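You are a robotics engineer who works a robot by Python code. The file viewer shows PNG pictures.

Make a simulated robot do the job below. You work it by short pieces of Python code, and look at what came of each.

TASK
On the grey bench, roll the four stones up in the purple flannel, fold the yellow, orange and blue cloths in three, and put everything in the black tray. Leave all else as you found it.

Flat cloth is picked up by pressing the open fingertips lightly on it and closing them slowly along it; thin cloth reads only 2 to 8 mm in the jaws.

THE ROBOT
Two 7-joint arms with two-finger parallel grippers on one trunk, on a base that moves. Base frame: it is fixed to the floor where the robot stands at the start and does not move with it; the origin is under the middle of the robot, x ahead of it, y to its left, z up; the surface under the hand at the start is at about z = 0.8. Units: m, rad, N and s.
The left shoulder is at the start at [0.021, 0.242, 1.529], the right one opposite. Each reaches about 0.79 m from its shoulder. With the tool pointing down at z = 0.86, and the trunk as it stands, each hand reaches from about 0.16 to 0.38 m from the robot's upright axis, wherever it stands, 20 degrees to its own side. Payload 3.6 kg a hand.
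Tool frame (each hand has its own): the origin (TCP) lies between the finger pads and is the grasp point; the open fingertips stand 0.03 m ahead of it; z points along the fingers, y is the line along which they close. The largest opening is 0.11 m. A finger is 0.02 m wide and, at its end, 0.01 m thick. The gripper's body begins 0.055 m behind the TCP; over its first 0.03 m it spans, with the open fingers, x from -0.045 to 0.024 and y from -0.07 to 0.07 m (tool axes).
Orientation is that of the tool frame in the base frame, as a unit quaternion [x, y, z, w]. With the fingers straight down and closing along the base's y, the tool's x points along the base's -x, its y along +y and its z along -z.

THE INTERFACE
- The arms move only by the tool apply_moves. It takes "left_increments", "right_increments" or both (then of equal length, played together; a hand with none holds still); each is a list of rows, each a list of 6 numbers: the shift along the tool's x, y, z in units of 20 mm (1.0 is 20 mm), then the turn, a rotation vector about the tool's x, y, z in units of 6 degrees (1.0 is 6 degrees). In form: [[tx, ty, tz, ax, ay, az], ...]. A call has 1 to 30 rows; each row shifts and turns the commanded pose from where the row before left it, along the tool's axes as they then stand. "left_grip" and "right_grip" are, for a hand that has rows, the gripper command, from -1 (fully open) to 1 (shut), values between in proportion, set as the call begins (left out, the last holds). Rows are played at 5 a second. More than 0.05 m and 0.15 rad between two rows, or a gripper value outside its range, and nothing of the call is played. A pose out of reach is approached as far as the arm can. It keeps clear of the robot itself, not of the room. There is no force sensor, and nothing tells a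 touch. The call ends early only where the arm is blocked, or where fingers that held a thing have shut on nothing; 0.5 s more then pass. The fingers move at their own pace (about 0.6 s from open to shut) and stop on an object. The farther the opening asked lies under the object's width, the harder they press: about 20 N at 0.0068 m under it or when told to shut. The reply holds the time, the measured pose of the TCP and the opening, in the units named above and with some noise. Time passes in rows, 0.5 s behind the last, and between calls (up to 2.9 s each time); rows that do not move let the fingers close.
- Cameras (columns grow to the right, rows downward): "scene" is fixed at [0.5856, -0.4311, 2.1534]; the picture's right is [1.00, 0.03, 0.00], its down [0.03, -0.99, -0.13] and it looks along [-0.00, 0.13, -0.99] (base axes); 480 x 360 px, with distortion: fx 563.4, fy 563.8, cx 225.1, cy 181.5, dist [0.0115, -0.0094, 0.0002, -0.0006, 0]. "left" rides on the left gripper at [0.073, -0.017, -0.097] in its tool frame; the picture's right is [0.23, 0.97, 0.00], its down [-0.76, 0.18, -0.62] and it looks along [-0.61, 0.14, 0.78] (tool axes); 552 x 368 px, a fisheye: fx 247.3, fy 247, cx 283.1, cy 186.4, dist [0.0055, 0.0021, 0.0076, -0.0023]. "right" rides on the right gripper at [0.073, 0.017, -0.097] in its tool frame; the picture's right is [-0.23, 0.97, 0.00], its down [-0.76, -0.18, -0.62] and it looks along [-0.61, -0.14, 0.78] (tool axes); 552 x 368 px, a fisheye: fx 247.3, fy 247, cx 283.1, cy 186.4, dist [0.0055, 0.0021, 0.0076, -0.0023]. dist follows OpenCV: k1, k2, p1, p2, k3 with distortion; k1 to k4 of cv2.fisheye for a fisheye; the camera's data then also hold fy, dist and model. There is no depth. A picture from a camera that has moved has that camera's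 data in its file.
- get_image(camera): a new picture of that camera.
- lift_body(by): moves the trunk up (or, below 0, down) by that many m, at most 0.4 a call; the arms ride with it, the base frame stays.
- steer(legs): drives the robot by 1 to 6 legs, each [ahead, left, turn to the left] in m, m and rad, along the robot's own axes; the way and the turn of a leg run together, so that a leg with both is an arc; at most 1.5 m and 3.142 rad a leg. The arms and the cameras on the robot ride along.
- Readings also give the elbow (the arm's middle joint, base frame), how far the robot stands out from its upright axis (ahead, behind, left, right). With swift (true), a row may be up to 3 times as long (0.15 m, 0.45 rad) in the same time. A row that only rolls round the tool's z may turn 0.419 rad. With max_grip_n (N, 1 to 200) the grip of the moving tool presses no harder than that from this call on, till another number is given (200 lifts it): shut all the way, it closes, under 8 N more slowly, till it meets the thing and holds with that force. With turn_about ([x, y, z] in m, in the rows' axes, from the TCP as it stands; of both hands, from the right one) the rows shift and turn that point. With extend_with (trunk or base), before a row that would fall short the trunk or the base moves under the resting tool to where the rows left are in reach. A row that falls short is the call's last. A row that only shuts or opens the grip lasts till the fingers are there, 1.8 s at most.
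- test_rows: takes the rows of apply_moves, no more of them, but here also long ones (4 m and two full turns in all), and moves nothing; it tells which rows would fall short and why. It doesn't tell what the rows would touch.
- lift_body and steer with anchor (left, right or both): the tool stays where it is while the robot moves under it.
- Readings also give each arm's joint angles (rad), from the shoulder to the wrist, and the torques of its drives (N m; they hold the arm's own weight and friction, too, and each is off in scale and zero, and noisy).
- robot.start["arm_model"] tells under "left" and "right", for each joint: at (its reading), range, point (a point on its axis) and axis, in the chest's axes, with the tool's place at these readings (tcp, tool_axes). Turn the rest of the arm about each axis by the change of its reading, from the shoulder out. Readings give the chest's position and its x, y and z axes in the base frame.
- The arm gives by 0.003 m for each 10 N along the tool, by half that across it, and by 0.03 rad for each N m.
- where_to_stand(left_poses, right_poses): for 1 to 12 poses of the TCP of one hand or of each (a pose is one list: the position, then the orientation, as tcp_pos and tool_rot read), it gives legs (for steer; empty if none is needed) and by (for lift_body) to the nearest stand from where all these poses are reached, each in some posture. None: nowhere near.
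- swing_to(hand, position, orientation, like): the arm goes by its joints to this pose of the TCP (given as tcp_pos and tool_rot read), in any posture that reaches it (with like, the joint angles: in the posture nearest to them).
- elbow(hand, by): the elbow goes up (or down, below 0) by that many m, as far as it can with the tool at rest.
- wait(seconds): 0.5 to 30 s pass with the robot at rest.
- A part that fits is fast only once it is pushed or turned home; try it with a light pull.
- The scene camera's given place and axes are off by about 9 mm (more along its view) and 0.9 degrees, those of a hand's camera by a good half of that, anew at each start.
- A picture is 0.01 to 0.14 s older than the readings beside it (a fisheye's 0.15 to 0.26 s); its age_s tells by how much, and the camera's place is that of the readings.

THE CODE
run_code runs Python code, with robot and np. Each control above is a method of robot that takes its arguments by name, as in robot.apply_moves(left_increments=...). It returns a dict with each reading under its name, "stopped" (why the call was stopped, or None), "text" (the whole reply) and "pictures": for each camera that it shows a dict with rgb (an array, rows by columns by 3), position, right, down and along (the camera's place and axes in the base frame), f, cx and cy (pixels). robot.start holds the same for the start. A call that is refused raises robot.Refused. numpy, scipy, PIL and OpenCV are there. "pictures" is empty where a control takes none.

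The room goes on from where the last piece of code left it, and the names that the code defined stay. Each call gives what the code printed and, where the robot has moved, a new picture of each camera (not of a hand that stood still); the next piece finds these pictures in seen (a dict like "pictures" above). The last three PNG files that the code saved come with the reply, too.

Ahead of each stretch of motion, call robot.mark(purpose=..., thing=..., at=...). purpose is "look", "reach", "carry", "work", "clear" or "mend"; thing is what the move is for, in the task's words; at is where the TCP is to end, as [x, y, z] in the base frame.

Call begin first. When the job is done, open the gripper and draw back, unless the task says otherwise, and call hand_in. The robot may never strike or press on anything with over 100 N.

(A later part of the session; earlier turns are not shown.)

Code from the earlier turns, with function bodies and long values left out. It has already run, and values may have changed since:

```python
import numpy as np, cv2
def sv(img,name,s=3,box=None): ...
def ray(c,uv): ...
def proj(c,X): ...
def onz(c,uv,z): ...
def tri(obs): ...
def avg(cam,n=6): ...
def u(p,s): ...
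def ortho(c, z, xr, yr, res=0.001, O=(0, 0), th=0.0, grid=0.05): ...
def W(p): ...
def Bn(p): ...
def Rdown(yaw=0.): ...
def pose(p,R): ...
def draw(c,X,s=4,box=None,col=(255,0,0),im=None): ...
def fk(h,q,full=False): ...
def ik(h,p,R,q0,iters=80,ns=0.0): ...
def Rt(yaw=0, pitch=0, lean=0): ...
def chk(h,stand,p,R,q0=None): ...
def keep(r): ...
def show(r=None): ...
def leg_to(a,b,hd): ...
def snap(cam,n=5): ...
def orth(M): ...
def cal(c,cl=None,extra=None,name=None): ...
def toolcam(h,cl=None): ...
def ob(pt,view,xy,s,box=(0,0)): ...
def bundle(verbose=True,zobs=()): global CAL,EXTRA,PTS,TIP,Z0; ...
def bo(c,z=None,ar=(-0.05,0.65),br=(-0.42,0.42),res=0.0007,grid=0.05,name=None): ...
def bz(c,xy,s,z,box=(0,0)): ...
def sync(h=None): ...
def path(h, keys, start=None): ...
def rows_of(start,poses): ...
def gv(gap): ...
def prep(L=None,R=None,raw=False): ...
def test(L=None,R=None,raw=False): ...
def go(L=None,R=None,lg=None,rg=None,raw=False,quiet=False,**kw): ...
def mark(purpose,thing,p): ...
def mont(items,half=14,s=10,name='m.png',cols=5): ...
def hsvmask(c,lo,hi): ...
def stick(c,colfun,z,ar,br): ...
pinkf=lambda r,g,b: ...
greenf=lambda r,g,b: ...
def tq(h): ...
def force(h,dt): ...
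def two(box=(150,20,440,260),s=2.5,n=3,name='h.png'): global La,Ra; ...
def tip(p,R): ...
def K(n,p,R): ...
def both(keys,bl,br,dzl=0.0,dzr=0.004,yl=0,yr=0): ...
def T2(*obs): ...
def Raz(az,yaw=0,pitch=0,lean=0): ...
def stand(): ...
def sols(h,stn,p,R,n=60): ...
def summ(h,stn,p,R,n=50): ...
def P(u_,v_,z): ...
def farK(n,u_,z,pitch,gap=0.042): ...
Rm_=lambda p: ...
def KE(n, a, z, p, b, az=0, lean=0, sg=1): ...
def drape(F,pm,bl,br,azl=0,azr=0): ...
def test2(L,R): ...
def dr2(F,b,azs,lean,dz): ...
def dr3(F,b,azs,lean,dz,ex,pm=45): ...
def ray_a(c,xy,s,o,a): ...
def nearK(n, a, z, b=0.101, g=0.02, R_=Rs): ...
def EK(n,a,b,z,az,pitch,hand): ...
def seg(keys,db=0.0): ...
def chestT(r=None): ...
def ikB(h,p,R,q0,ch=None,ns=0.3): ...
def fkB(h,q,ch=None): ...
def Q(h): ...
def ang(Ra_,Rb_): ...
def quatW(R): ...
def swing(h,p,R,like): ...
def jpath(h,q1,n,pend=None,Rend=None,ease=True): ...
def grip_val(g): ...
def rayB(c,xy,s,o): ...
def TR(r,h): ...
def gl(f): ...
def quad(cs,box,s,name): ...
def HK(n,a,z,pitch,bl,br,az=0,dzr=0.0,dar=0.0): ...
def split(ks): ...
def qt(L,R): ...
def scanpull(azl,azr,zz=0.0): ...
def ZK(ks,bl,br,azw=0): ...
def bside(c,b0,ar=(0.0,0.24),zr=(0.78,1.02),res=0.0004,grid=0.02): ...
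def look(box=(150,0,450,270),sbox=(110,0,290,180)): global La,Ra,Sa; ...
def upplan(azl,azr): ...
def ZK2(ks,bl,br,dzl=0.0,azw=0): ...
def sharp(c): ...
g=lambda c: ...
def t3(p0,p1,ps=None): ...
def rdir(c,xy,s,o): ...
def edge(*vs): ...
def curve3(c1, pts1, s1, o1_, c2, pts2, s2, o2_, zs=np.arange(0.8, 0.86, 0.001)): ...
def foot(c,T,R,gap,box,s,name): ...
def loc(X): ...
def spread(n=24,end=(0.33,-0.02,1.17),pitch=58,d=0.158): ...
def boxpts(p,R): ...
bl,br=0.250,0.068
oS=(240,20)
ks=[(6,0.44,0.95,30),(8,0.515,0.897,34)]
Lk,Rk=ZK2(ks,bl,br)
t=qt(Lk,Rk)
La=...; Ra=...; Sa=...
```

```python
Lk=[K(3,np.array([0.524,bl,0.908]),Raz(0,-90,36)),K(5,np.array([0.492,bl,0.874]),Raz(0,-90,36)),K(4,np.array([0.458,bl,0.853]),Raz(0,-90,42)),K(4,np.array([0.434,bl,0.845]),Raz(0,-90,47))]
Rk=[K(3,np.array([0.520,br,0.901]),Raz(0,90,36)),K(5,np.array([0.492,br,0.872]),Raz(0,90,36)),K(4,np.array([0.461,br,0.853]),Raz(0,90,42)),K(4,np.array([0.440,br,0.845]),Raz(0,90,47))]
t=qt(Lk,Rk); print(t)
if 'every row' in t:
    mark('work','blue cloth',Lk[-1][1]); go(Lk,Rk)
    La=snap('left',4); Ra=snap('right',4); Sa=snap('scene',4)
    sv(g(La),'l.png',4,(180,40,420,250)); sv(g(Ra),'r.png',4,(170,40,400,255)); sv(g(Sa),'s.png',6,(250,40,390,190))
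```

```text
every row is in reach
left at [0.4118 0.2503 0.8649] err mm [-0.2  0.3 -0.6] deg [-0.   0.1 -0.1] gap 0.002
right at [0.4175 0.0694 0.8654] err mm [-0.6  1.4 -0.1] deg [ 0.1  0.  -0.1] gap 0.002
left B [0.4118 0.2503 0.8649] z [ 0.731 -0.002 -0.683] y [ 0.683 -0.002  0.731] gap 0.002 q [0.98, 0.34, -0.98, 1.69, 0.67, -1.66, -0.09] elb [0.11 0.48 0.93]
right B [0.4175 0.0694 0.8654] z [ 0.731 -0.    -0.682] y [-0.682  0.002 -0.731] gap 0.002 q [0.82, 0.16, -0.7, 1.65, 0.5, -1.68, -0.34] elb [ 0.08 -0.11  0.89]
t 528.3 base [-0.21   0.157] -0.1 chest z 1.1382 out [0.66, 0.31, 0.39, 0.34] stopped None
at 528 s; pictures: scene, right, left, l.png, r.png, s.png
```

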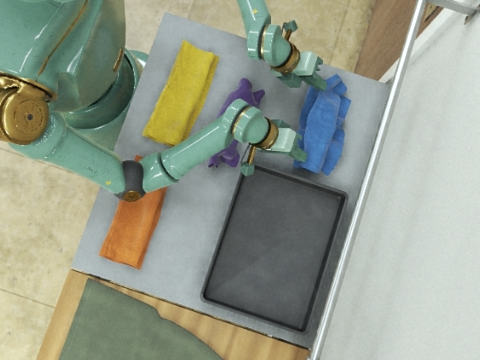

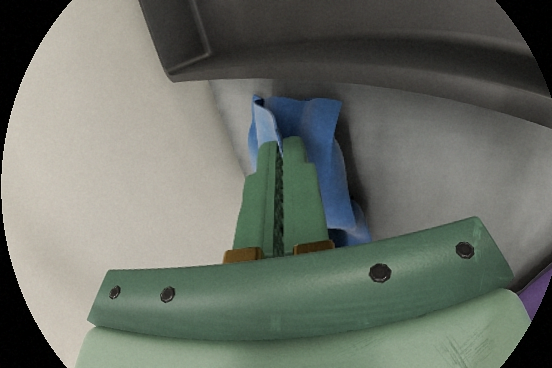

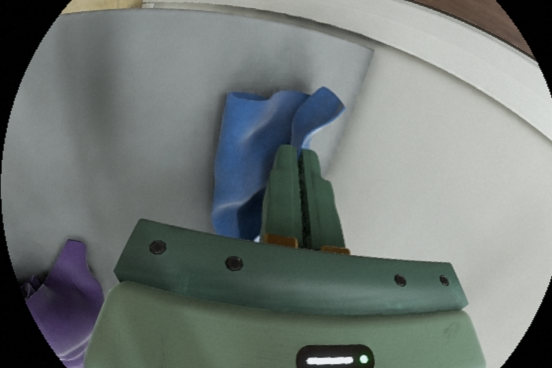

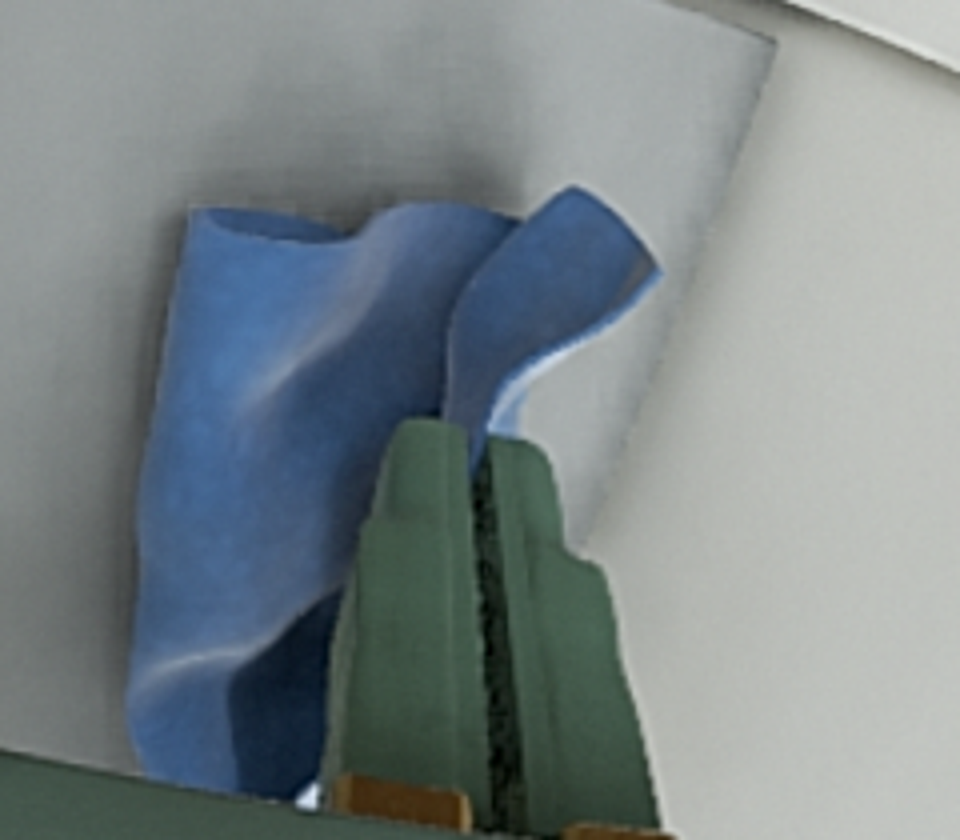

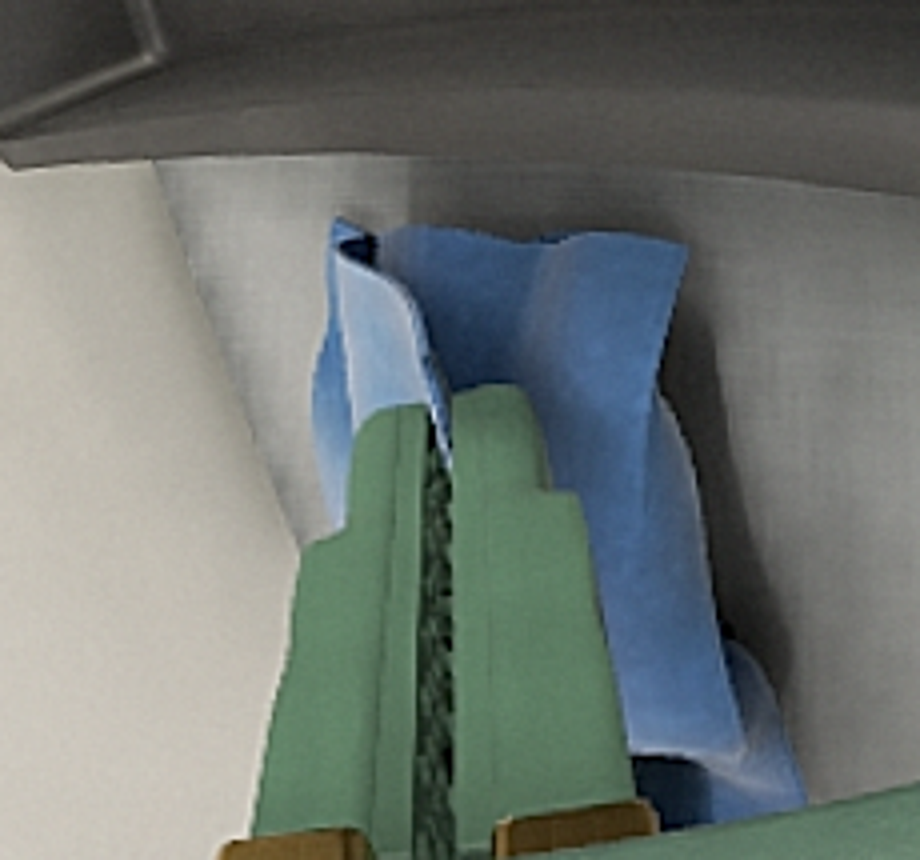

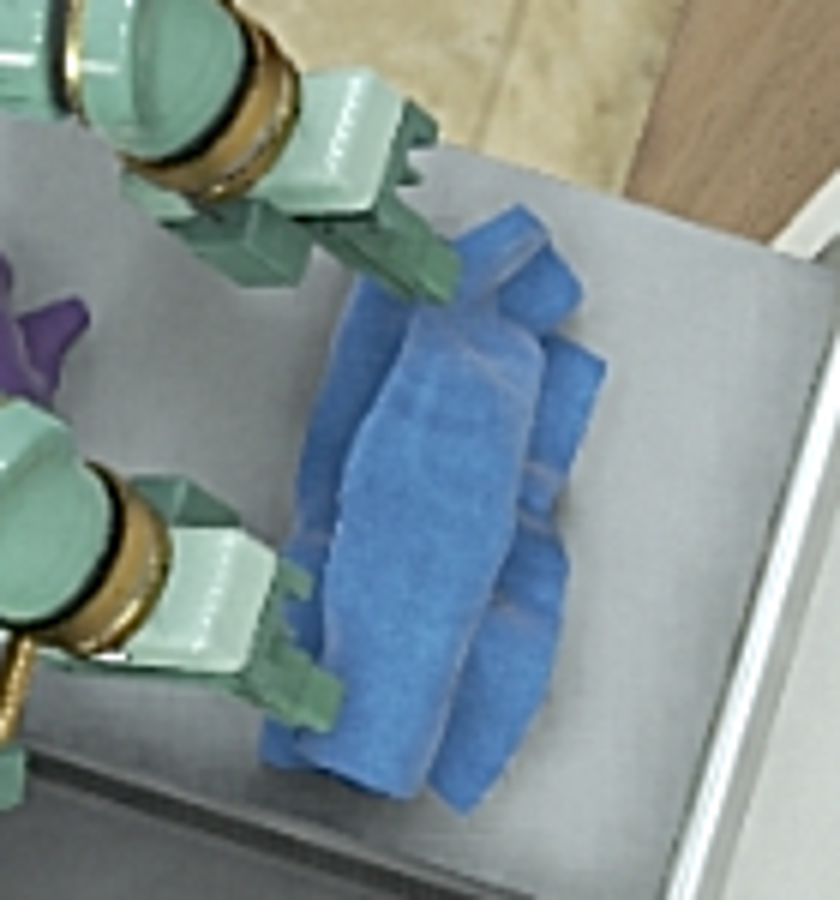

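```python
Lk=[K(5,np.array([0.485,bl,0.885]),Raz(0,-90,42)),K(7,np.array([0.54,bl,0.955]),Raz(0,-90,42))]
Rk=[K(5,np.array([0.485,br,0.882]),Raz(0,90,42)),K(7,np.array([0.537,br,0.945]),Raz(0,90,42))]
t=qt(Lk,Rk); print(t)
if 'every row' in t:
    mark('mend','blue cloth',Lk[-1][1]); go(Lk,Rk)
    La=snap('left',4); Ra=snap('right',4); Sa=snap('scene',4)
    sv(g(La),'l.png',4,(60,30,340,250)); sv(g(Ra),'r.png',4,(250,30,510,255)); sv(g(Sa),'s.png',6,(250,40,390,190))
```

```text
every row is in reach
left at [0.5201 0.25   0.9769] err mm [ 0.2  0.  -0.4] deg [ 0.  -0.1 -0. ] gap 0.002
right at [0.5166 0.0693 0.9662] err mm [-0.3  1.3 -1.1] deg [-0.   0.  -0.1] gap 0.002
left B [0.5201 0.25   0.9769] z [ 0.67   0.    -0.742] y [ 0.742 -0.     0.67 ] gap 0.002 q [1.36, 0.14, -0.85, 1.16, 0.92, -1.65, -0.38] elb [0.17 0.42 1.03]
right B [0.5166 0.0693 0.9662] z [ 0.669 -0.002 -0.743] y [-0.743  0.001 -0.669] gap 0.002 q [1.24, 0.0, -0.59, 1.16, 0.69, -1.71, -0.51] elb [ 0.16 -0.07  1.  ]
t 531.2 base [-0.21   0.157] -0.1 chest z 1.1382 out [0.76, 0.31, 0.34, 0.3] stopped None
at 531 s; pictures: scene, right, left, l.png, r.png, s.png
```

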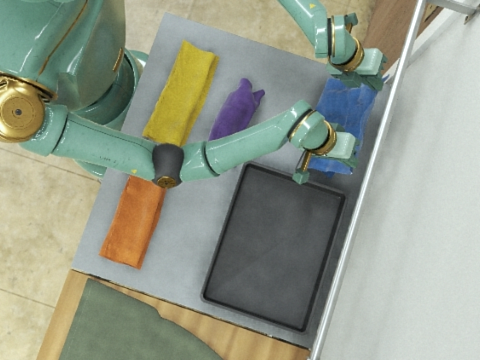

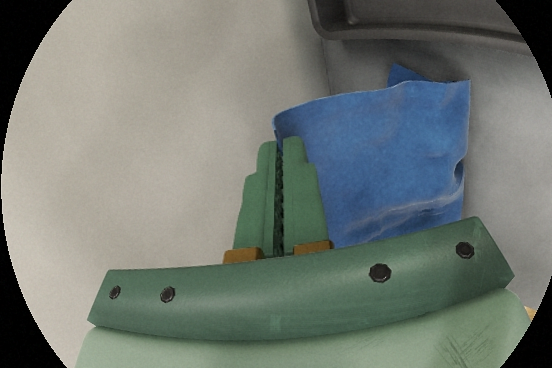

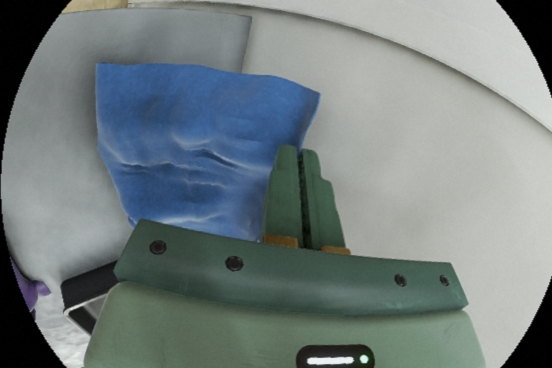

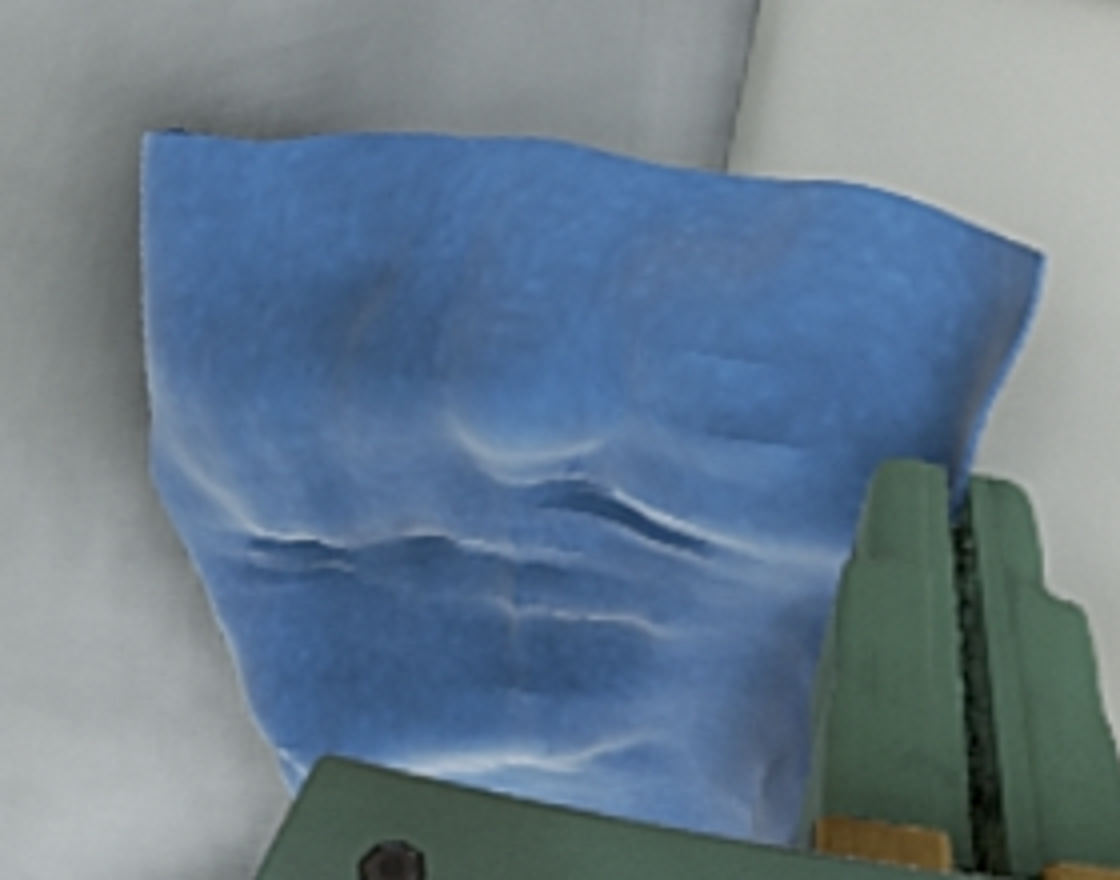

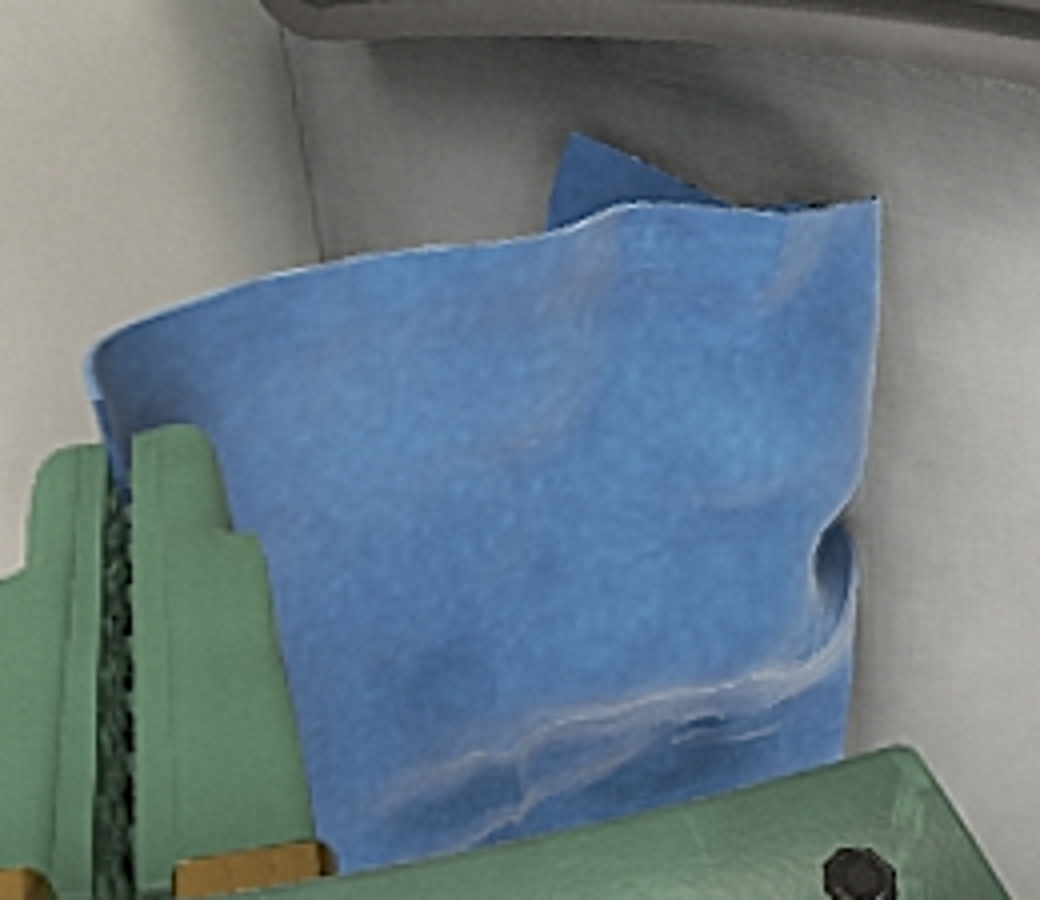

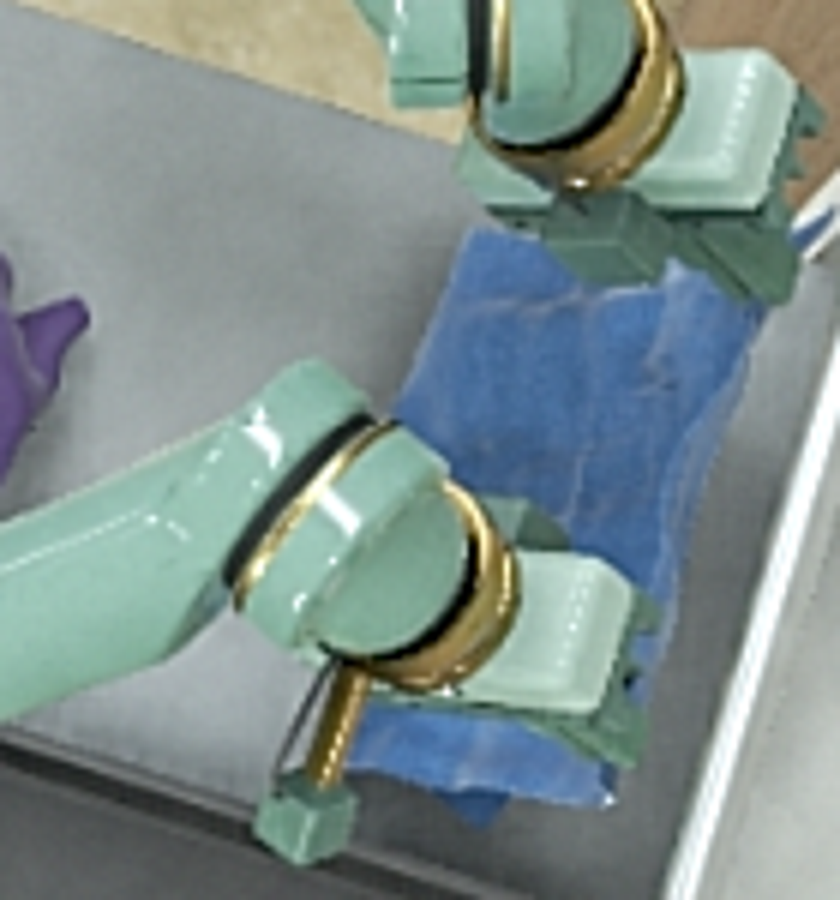

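```python
oL=(60,30); oR=(250,30); oS=(250,40)
print('left end',T2((La,(143,134),4,oL),(Sa,(470,230),6,oS)))
print('E',np.round(bz(Ra,[(573,130)],4,0.803,oR),3),np.round(bz(Sa,[(480,828)],6,0.803,oS),3))
for z in [0.815,0.83]:
    print(z,'L',np.round(bz(La,[(143,134),(145,330),(152,470),(215,610),(255,720)],4,z,oL)[:,:2],3).tolist(),'R',np.round(bz(Ra,[(878,198),(872,400),(858,560),(845,750)],4,z,oR)[:,:2],3).tolist())
```

```text
left end (array([0.4421, 0.2841, 0.8257]), [0.0008, 0.0008])
E [[0.525 0.051 0.803]] [[0.521 0.054 0.803]]
0.815 L [[0.442, 0.282], [0.438, 0.239], [0.435, 0.205], [0.443, 0.161], [0.446, 0.119]] R [[0.455, 0.055], [0.452, 0.098], [0.448, 0.138], [0.438, 0.196]]
0.83 L [[0.441, 0.285], [0.438, 0.245], [0.435, 0.214], [0.442, 0.172], [0.445, 0.134]] R [[0.454, 0.051], [0.451, 0.092], [0.448, 0.129], [0.439, 0.182]]
at 531 s; pictures: none, as the robot has not moved
```

```python
Lk=[K(7,np.array([0.548,bl,0.888]),Raz(0,-90,46)),K(4,np.array([0.518,bl,0.861]),Raz(0,-90,46)),K(4,np.array([0.484,bl,0.848]),Raz(0,-90,50)),K(4,np.array([0.456,bl,0.844]),Raz(0,-90,55))]
Rk=[K(7,np.array([0.550,br,0.886]),Raz(0,90,46)),K(4,np.array([0.522,br,0.861]),Raz(0,90,46)),K(4,np.array([0.490,br,0.848]),Raz(0,90,50)),K(4,np.array([0.464,br,0.844]),Raz(0,90,55))]
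t=qt(Lk,Rk); print(t)
def look2(lb=(180,40,420,250),rb=(170,40,400,255),sb=(250,40,390,190)):
    global La,Ra,Sa
    La=snap('left',4); Ra=snap('right',4); Sa=snap('scene',6)
    sv(g(La),'l.png',4,lb); sv(g(Ra),'r.png',4,rb); sv(g(Sa),'s.png',6,sb)
if 'every row' in t:
    mark('work','blue cloth',Lk[-1][1]); go(Lk,Rk); look2()
```

```text
every row is in reach
left at [0.4317 0.2505 0.8607] err mm [ 0.3  0.5 -0.5] deg [ 0.   0.  -0.1] gap 0.002
right at [0.4394 0.07   0.8606] err mm [-0.   2.  -0.6] deg [-0.2 -0.  -0.1] gap 0.002
left B [0.4317 0.2505 0.8607] z [ 0.819 -0.002 -0.574] y [ 0.574 -0.002  0.819] gap 0.002 q [0.97, 0.34, -1.01, 1.64, 0.44, -1.48, -0.1] elb [0.1  0.48 0.93]
right B [0.4394 0.07   0.8606] z [ 0.819 -0.003 -0.573] y [-0.573 -0.002 -0.819] gap 0.002 q [0.83, 0.18, -0.77, 1.58, 0.31, -1.46, -0.33] elb [ 0.08 -0.12  0.9 ]
t 535.7 base [-0.21   0.157] -0.1 chest z 1.1384 out [0.68, 0.31, 0.39, 0.35] stopped None
at 536 s; pictures: scene, right, left, l.png, r.png, s.png
```

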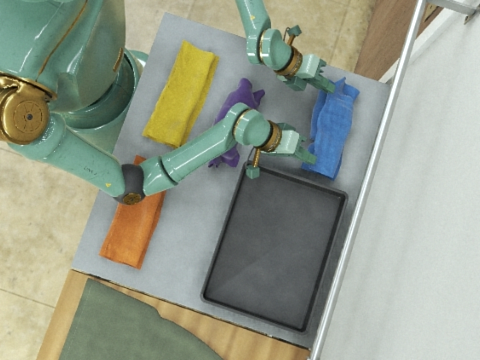

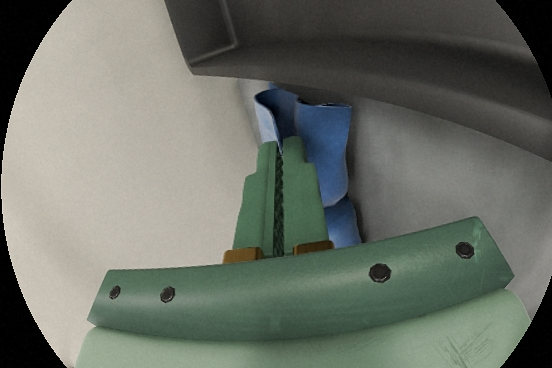

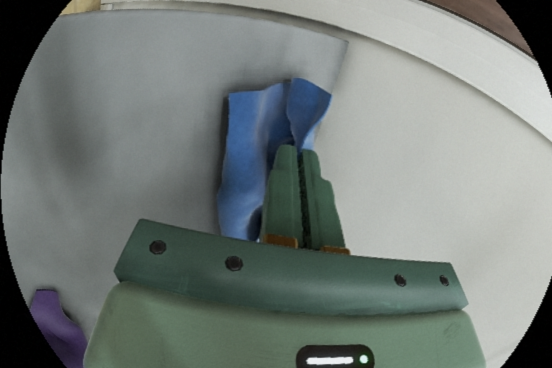

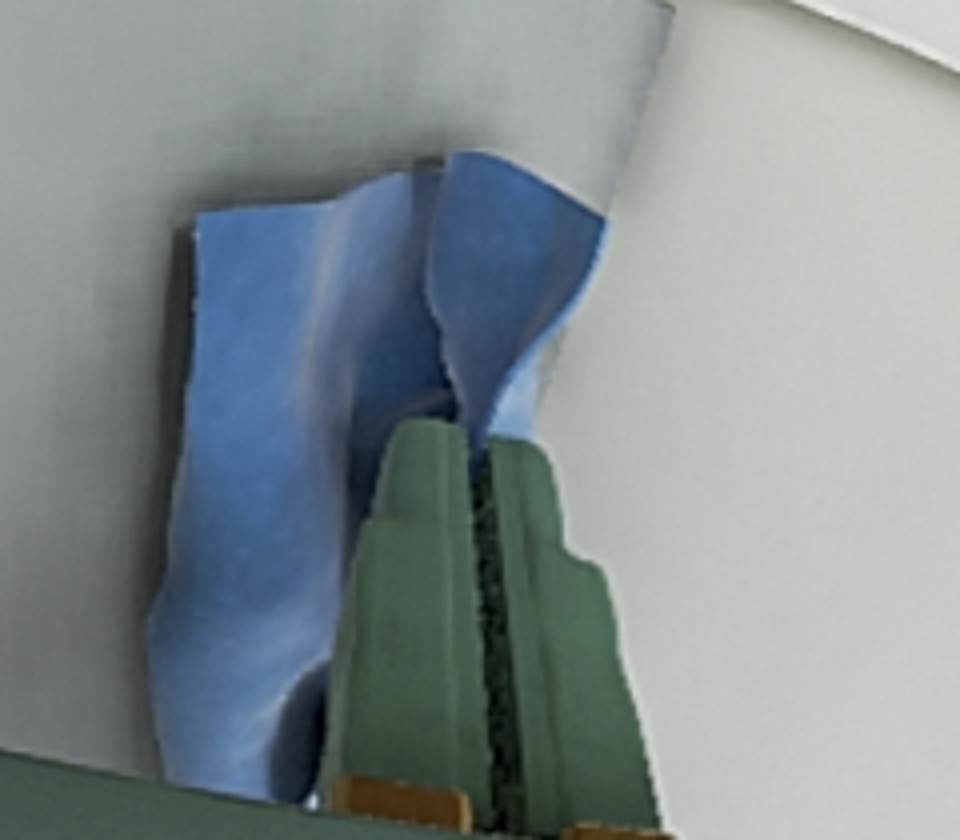

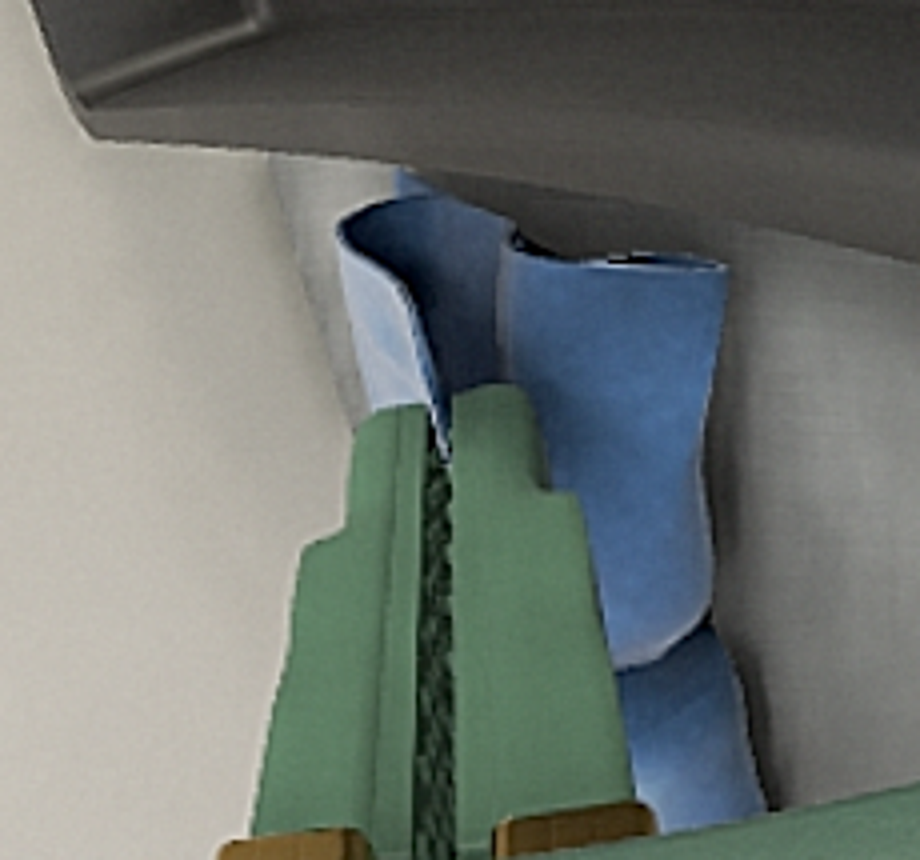

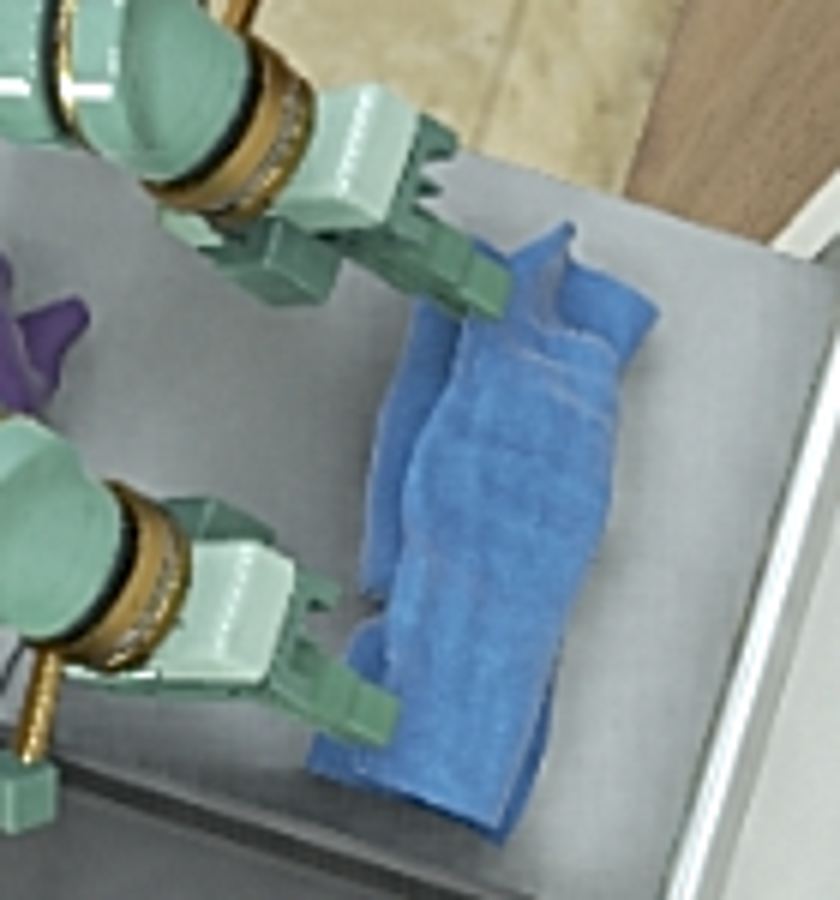

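```python
mark('work','blue cloth',np.array([0.42,bl,0.855]))
go([K(4,np.array([0.444,bl,0.838]),Raz(14,-90,58))],[K(4,np.array([0.453,br,0.838]),Raz(0,90,58))],quiet=True)
mark('clear','blue cloth',np.array([0.38,bl,0.89]))
go([K(3,np.array([0.438,bl,0.841]),Raz(14,-90,58)),K(4,np.array([0.412,bl-0.004,0.846]),Raz(10,-90,56)),K(4,np.array([0.405,bl,0.88]),Raz(0,-90,45))],
   [K(3,np.array([0.447,br,0.841]),Raz(0,90,58)),K(4,np.array([0.421,br,0.846]),Raz(0,90,56)),K(4,np.array([0.412,br,0.88]),Raz(0,90,45))],lg=0.016,rg=0.016)
look2((200,30,440,240),(150,30,380,245))
```

```text
left at [0.4193 0.244  0.8539] err mm [-0.   0.2  0. ] deg [ 0.1 -0.1  0.1] gap 0.002
right at [0.4271 0.0691 0.8537] err mm [-0.5  1.1 -0.2] deg [0.1 0.2 0. ] gap 0.002
left at [0.3833 0.2501 0.9014] err mm [-0.5  0.1  0.2] deg [ 0.  0. -0.] gap 0.0159
right at [0.3901 0.0694 0.9011] err mm [-0.7  1.4 -0.1] deg [0.  0.2 0.1] gap 0.0159
left B [0.3833 0.2501 0.9014] z [ 0.707 -0.    -0.708] y [ 0.708 -0.     0.707] gap 0.0159 q [0.9, 0.27, -0.8, 1.84, 0.76, -1.94, -0.11] elb [0.09 0.46 0.91]
right B [0.3901 0.0694 0.9011] z [ 0.705  0.002 -0.709] y [-0.709 -0.001 -0.705] gap 0.0159 q [0.78, 0.08, -0.6, 1.8, 0.58, -1.93, -0.34] elb [ 0.07 -0.1   0.89]
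t 539.6 base [-0.21   0.157] -0.1 chest z 1.1381 out [0.63, 0.31, 0.37, 0.32] stopped None
at 540 s; pictures: scene, right, left, l.png, r.png, s.png
```

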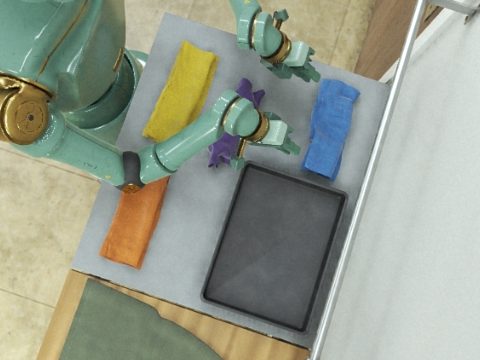

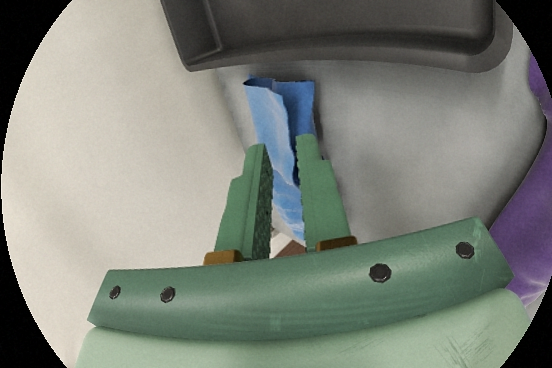

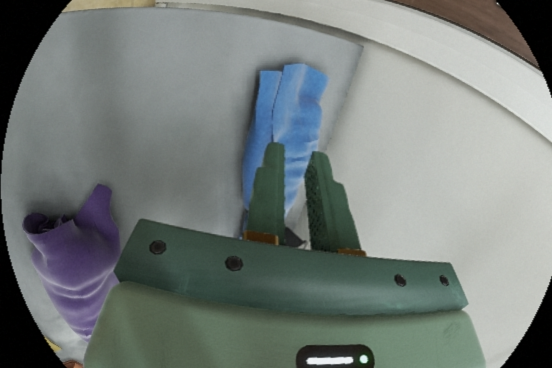

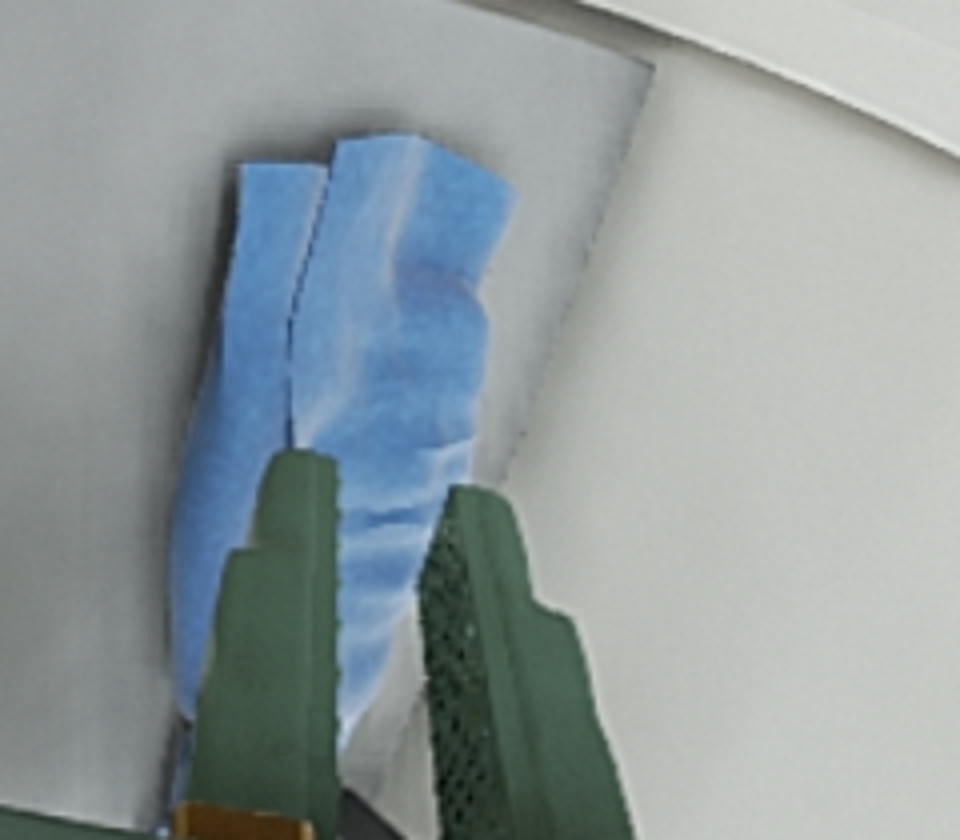

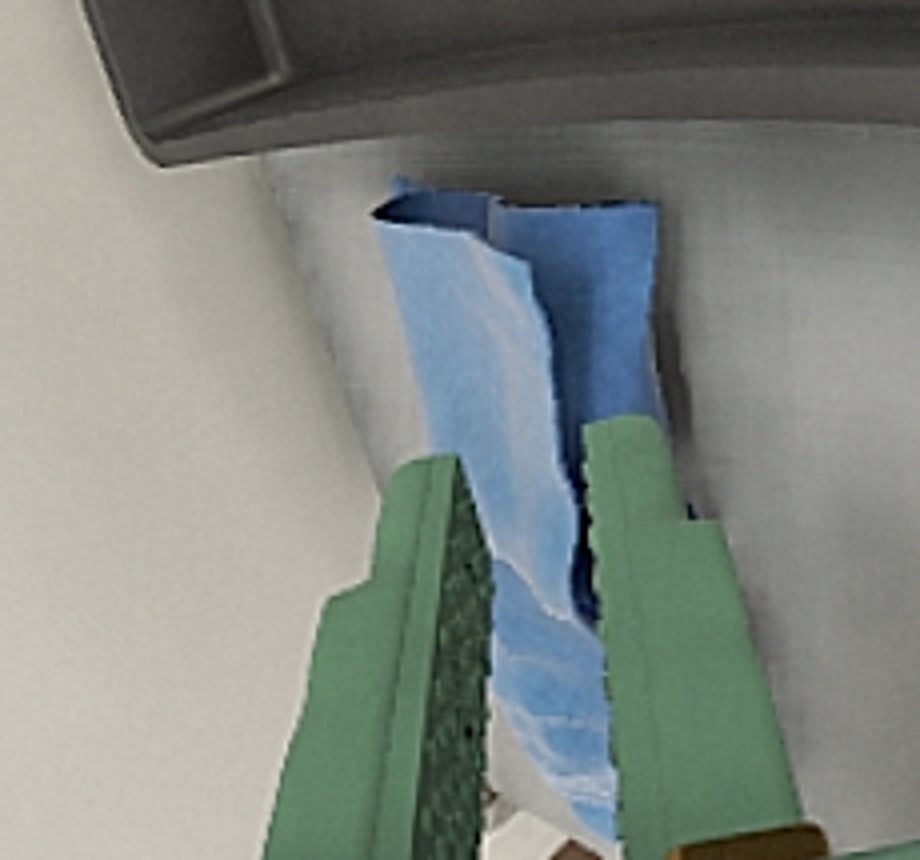

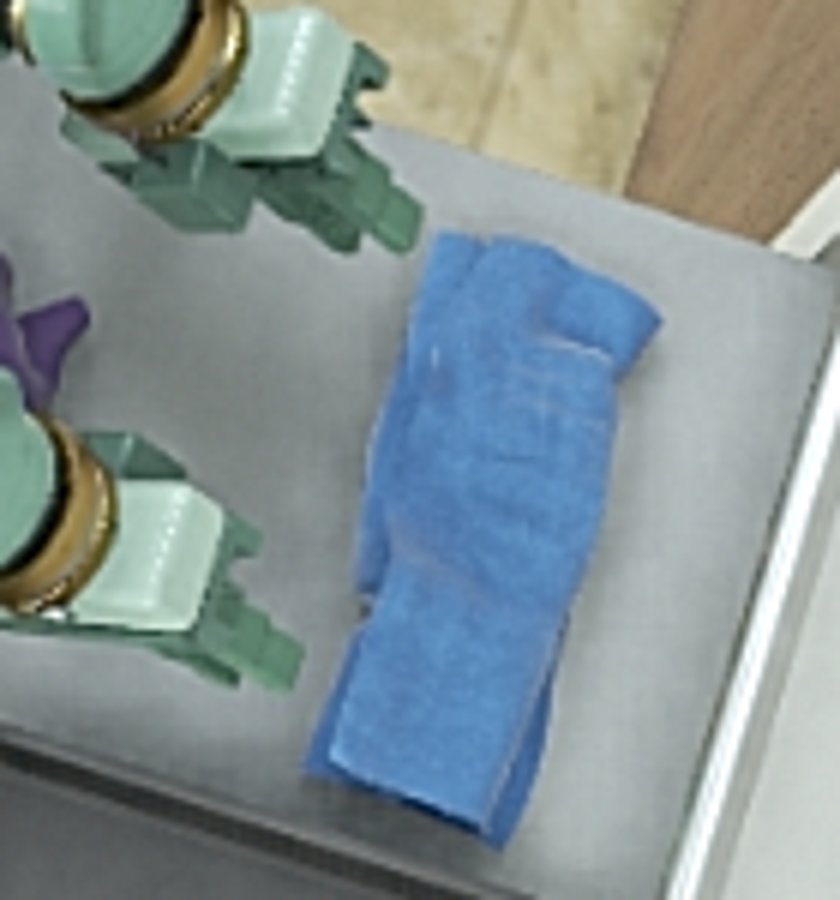

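```python
oL=(200,30); oR=(150,30); oS=(250,40)
for nm,c,p_,o_,s_ in [('B',Ra,(530,262),oR,(330,757)),('f2R',Ra,(373,214),oR,(482,830)),('f1R',Ra,(657,206),oR,(305,775)),('E',Ra,(397,177),oR,(500,850)),('C1',La,(335,142),oL,(492,238)),('f2L',La,(515,188),oL,(662,320)),('f1L',La,(240,163),oL,(435,232)),('kink',La,(420,137),oL,(545,245))]:
    print(nm,T2((c,p_,4,o_),(Sa,s_,6,oS)))
Sa=snap('scene',8)
im=bo(Sa,0.815,(0.0,0.62),(-0.36,0.34),0.0007,grid=0.05,name='top.png')
```

```text
B (array([0.4507, 0.0548, 0.8372]), [0.0005, 0.0005])
f2R (array([0.5184, 0.0492, 0.8235]), [0.0002, 0.0002])
f1R (array([0.4464, 0.0528, 0.8046]), [0.0009, 0.0009])
E (array([0.5305, 0.0462, 0.8055]), [0.0008, 0.0008])
C1 (array([0.4535, 0.2893, 0.8072]), [0.0014, 0.0014])
f2L (array([0.531 , 0.2792, 0.8043]), [0.0012, 0.0012])
f1L (array([0.4298, 0.2842, 0.8061]), [0.0021, 0.0021])
kink (array([0.4752, 0.2924, 0.8113]), [0.0007, 0.0007])
at 540 s; pictures: top.png
```

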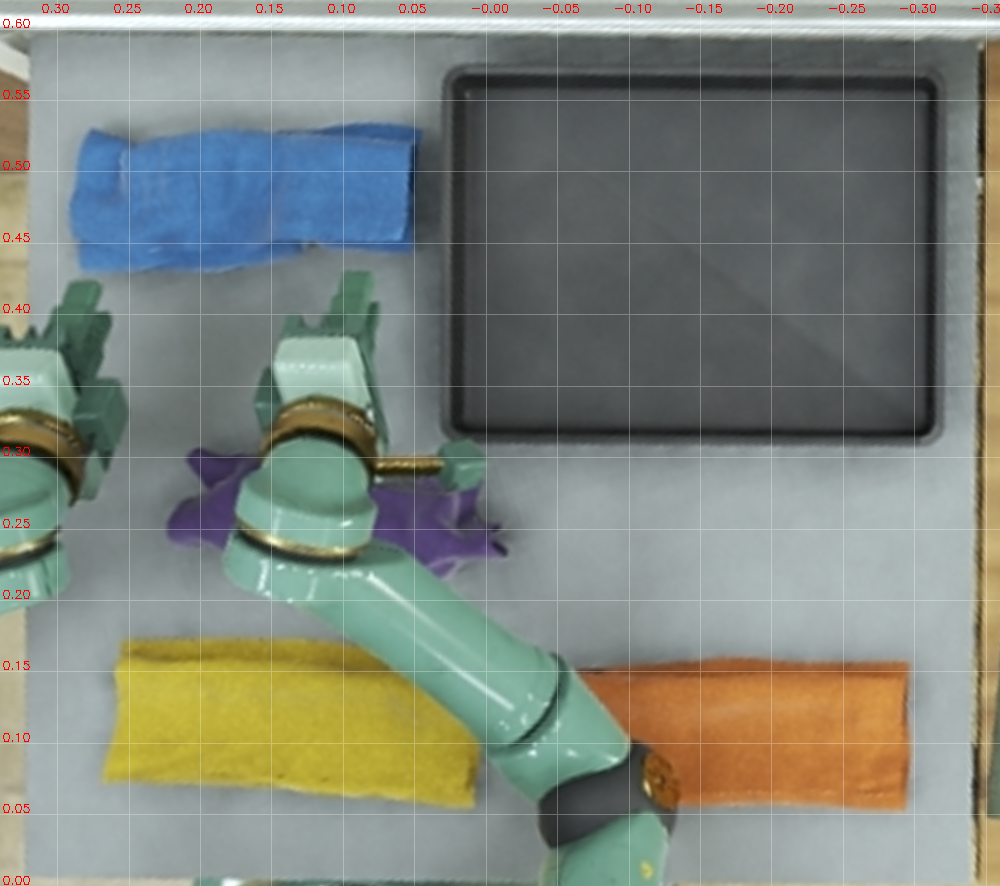

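```python
show()
```

```text
left B [0.3833 0.2501 0.9014] z [ 0.707 -0.    -0.708] y [ 0.708 -0.     0.707] gap 0.0159 q [0.9, 0.27, -0.8, 1.84, 0.76, -1.94, -0.11] elb [0.09 0.46 0.91]
right B [0.3901 0.0694 0.9011] z [ 0.705  0.002 -0.709] y [-0.709 -0.001 -0.705] gap 0.0159 q [0.78, 0.08, -0.6, 1.8, 0.58, -1.93, -0.34] elb [ 0.07 -0.1   0.89]
t 539.6 base [-0.21   0.157] -0.1 chest z 1.1381 out [0.63, 0.31, 0.37, 0.32] stopped None
at 540 s; pictures: none, as the robot has not moved
```

```python
La=snap('left',4); Ra=snap('right',4); Sa=snap('scene',8)
sv(g(Sa),'s.png',4,(100,0,400,260))
sv(g(La),'l.png',2); sv(g(Ra),'r.png',2)
```

```text
at 540 s; pictures: s.png, l.png, r.png
```

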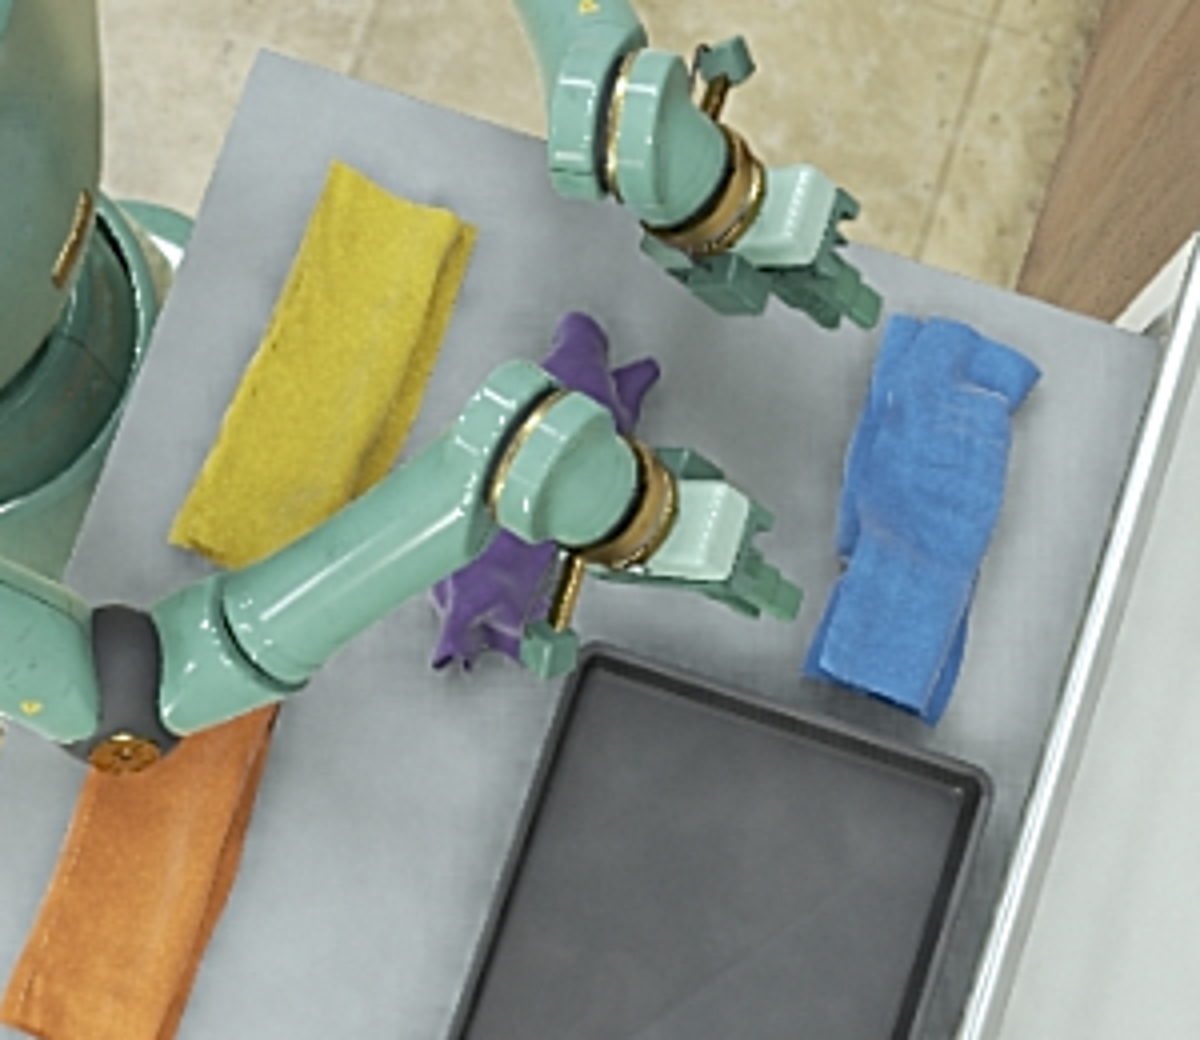

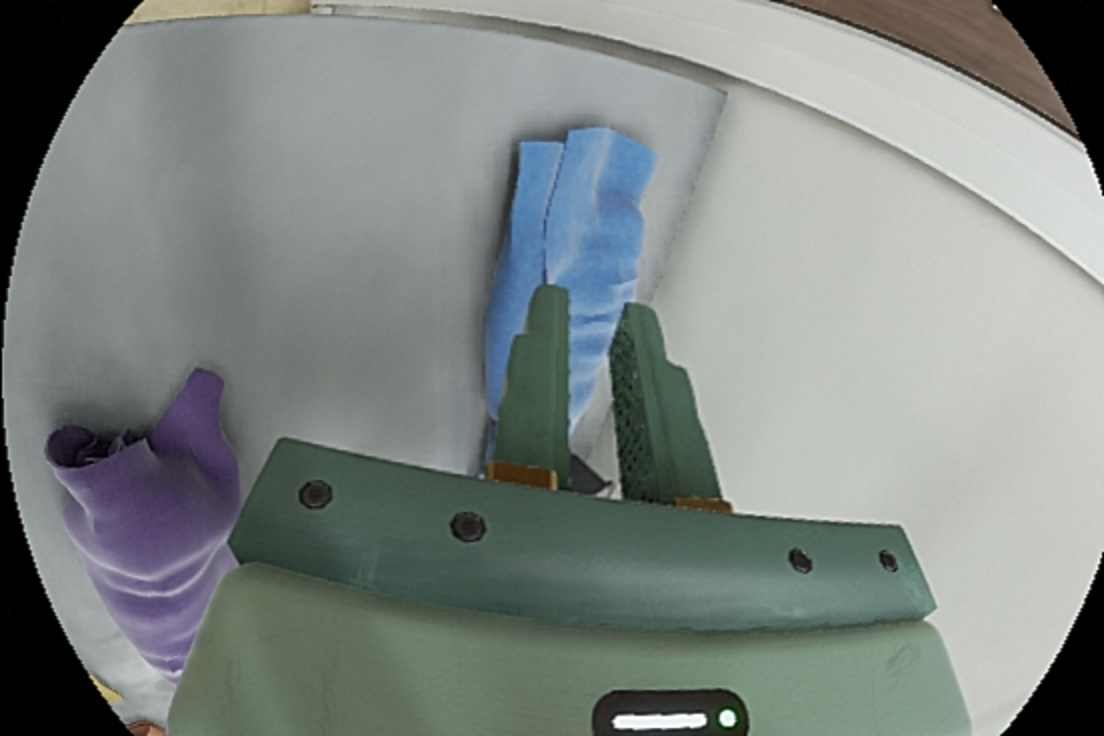

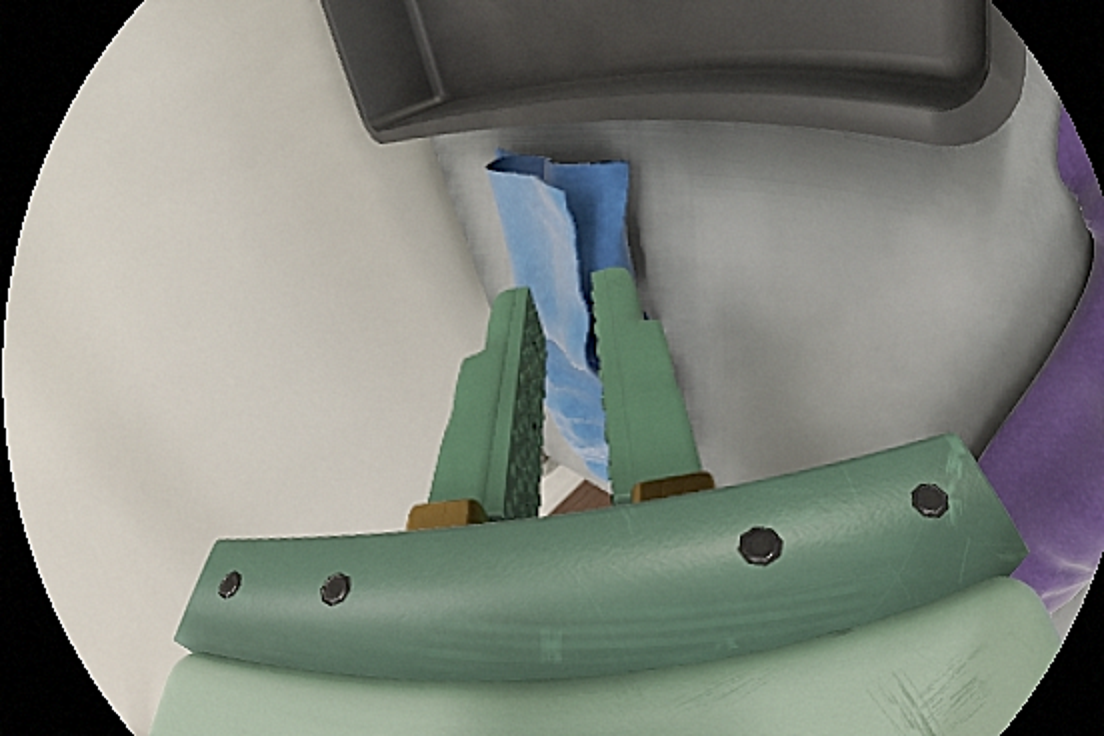

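```python
def gs(c):
    c2=dict(c); c2['rgb']=g(c).astype(np.uint8); return c2
m1=bo(gs(Sa),0.812,(0.38,0.58),(0.0,0.32),0.0004,0.02,name='m1.png')
m2=bo(gs(La),0.808,(0.38,0.58),(0.10,0.32),0.0003,0.02,name='m2.png')
m3=bo(gs(Ra),0.805,(0.28,0.60),(-0.10,0.20),0.0004,0.02,name='m3.png')
print(m1.shape,m2.shape,m3.shape)
```

```text
(500, 800, 3) (667, 734, 3) (800, 751, 3)
at 540 s; pictures: m1.png, m2.png, m3.png
```

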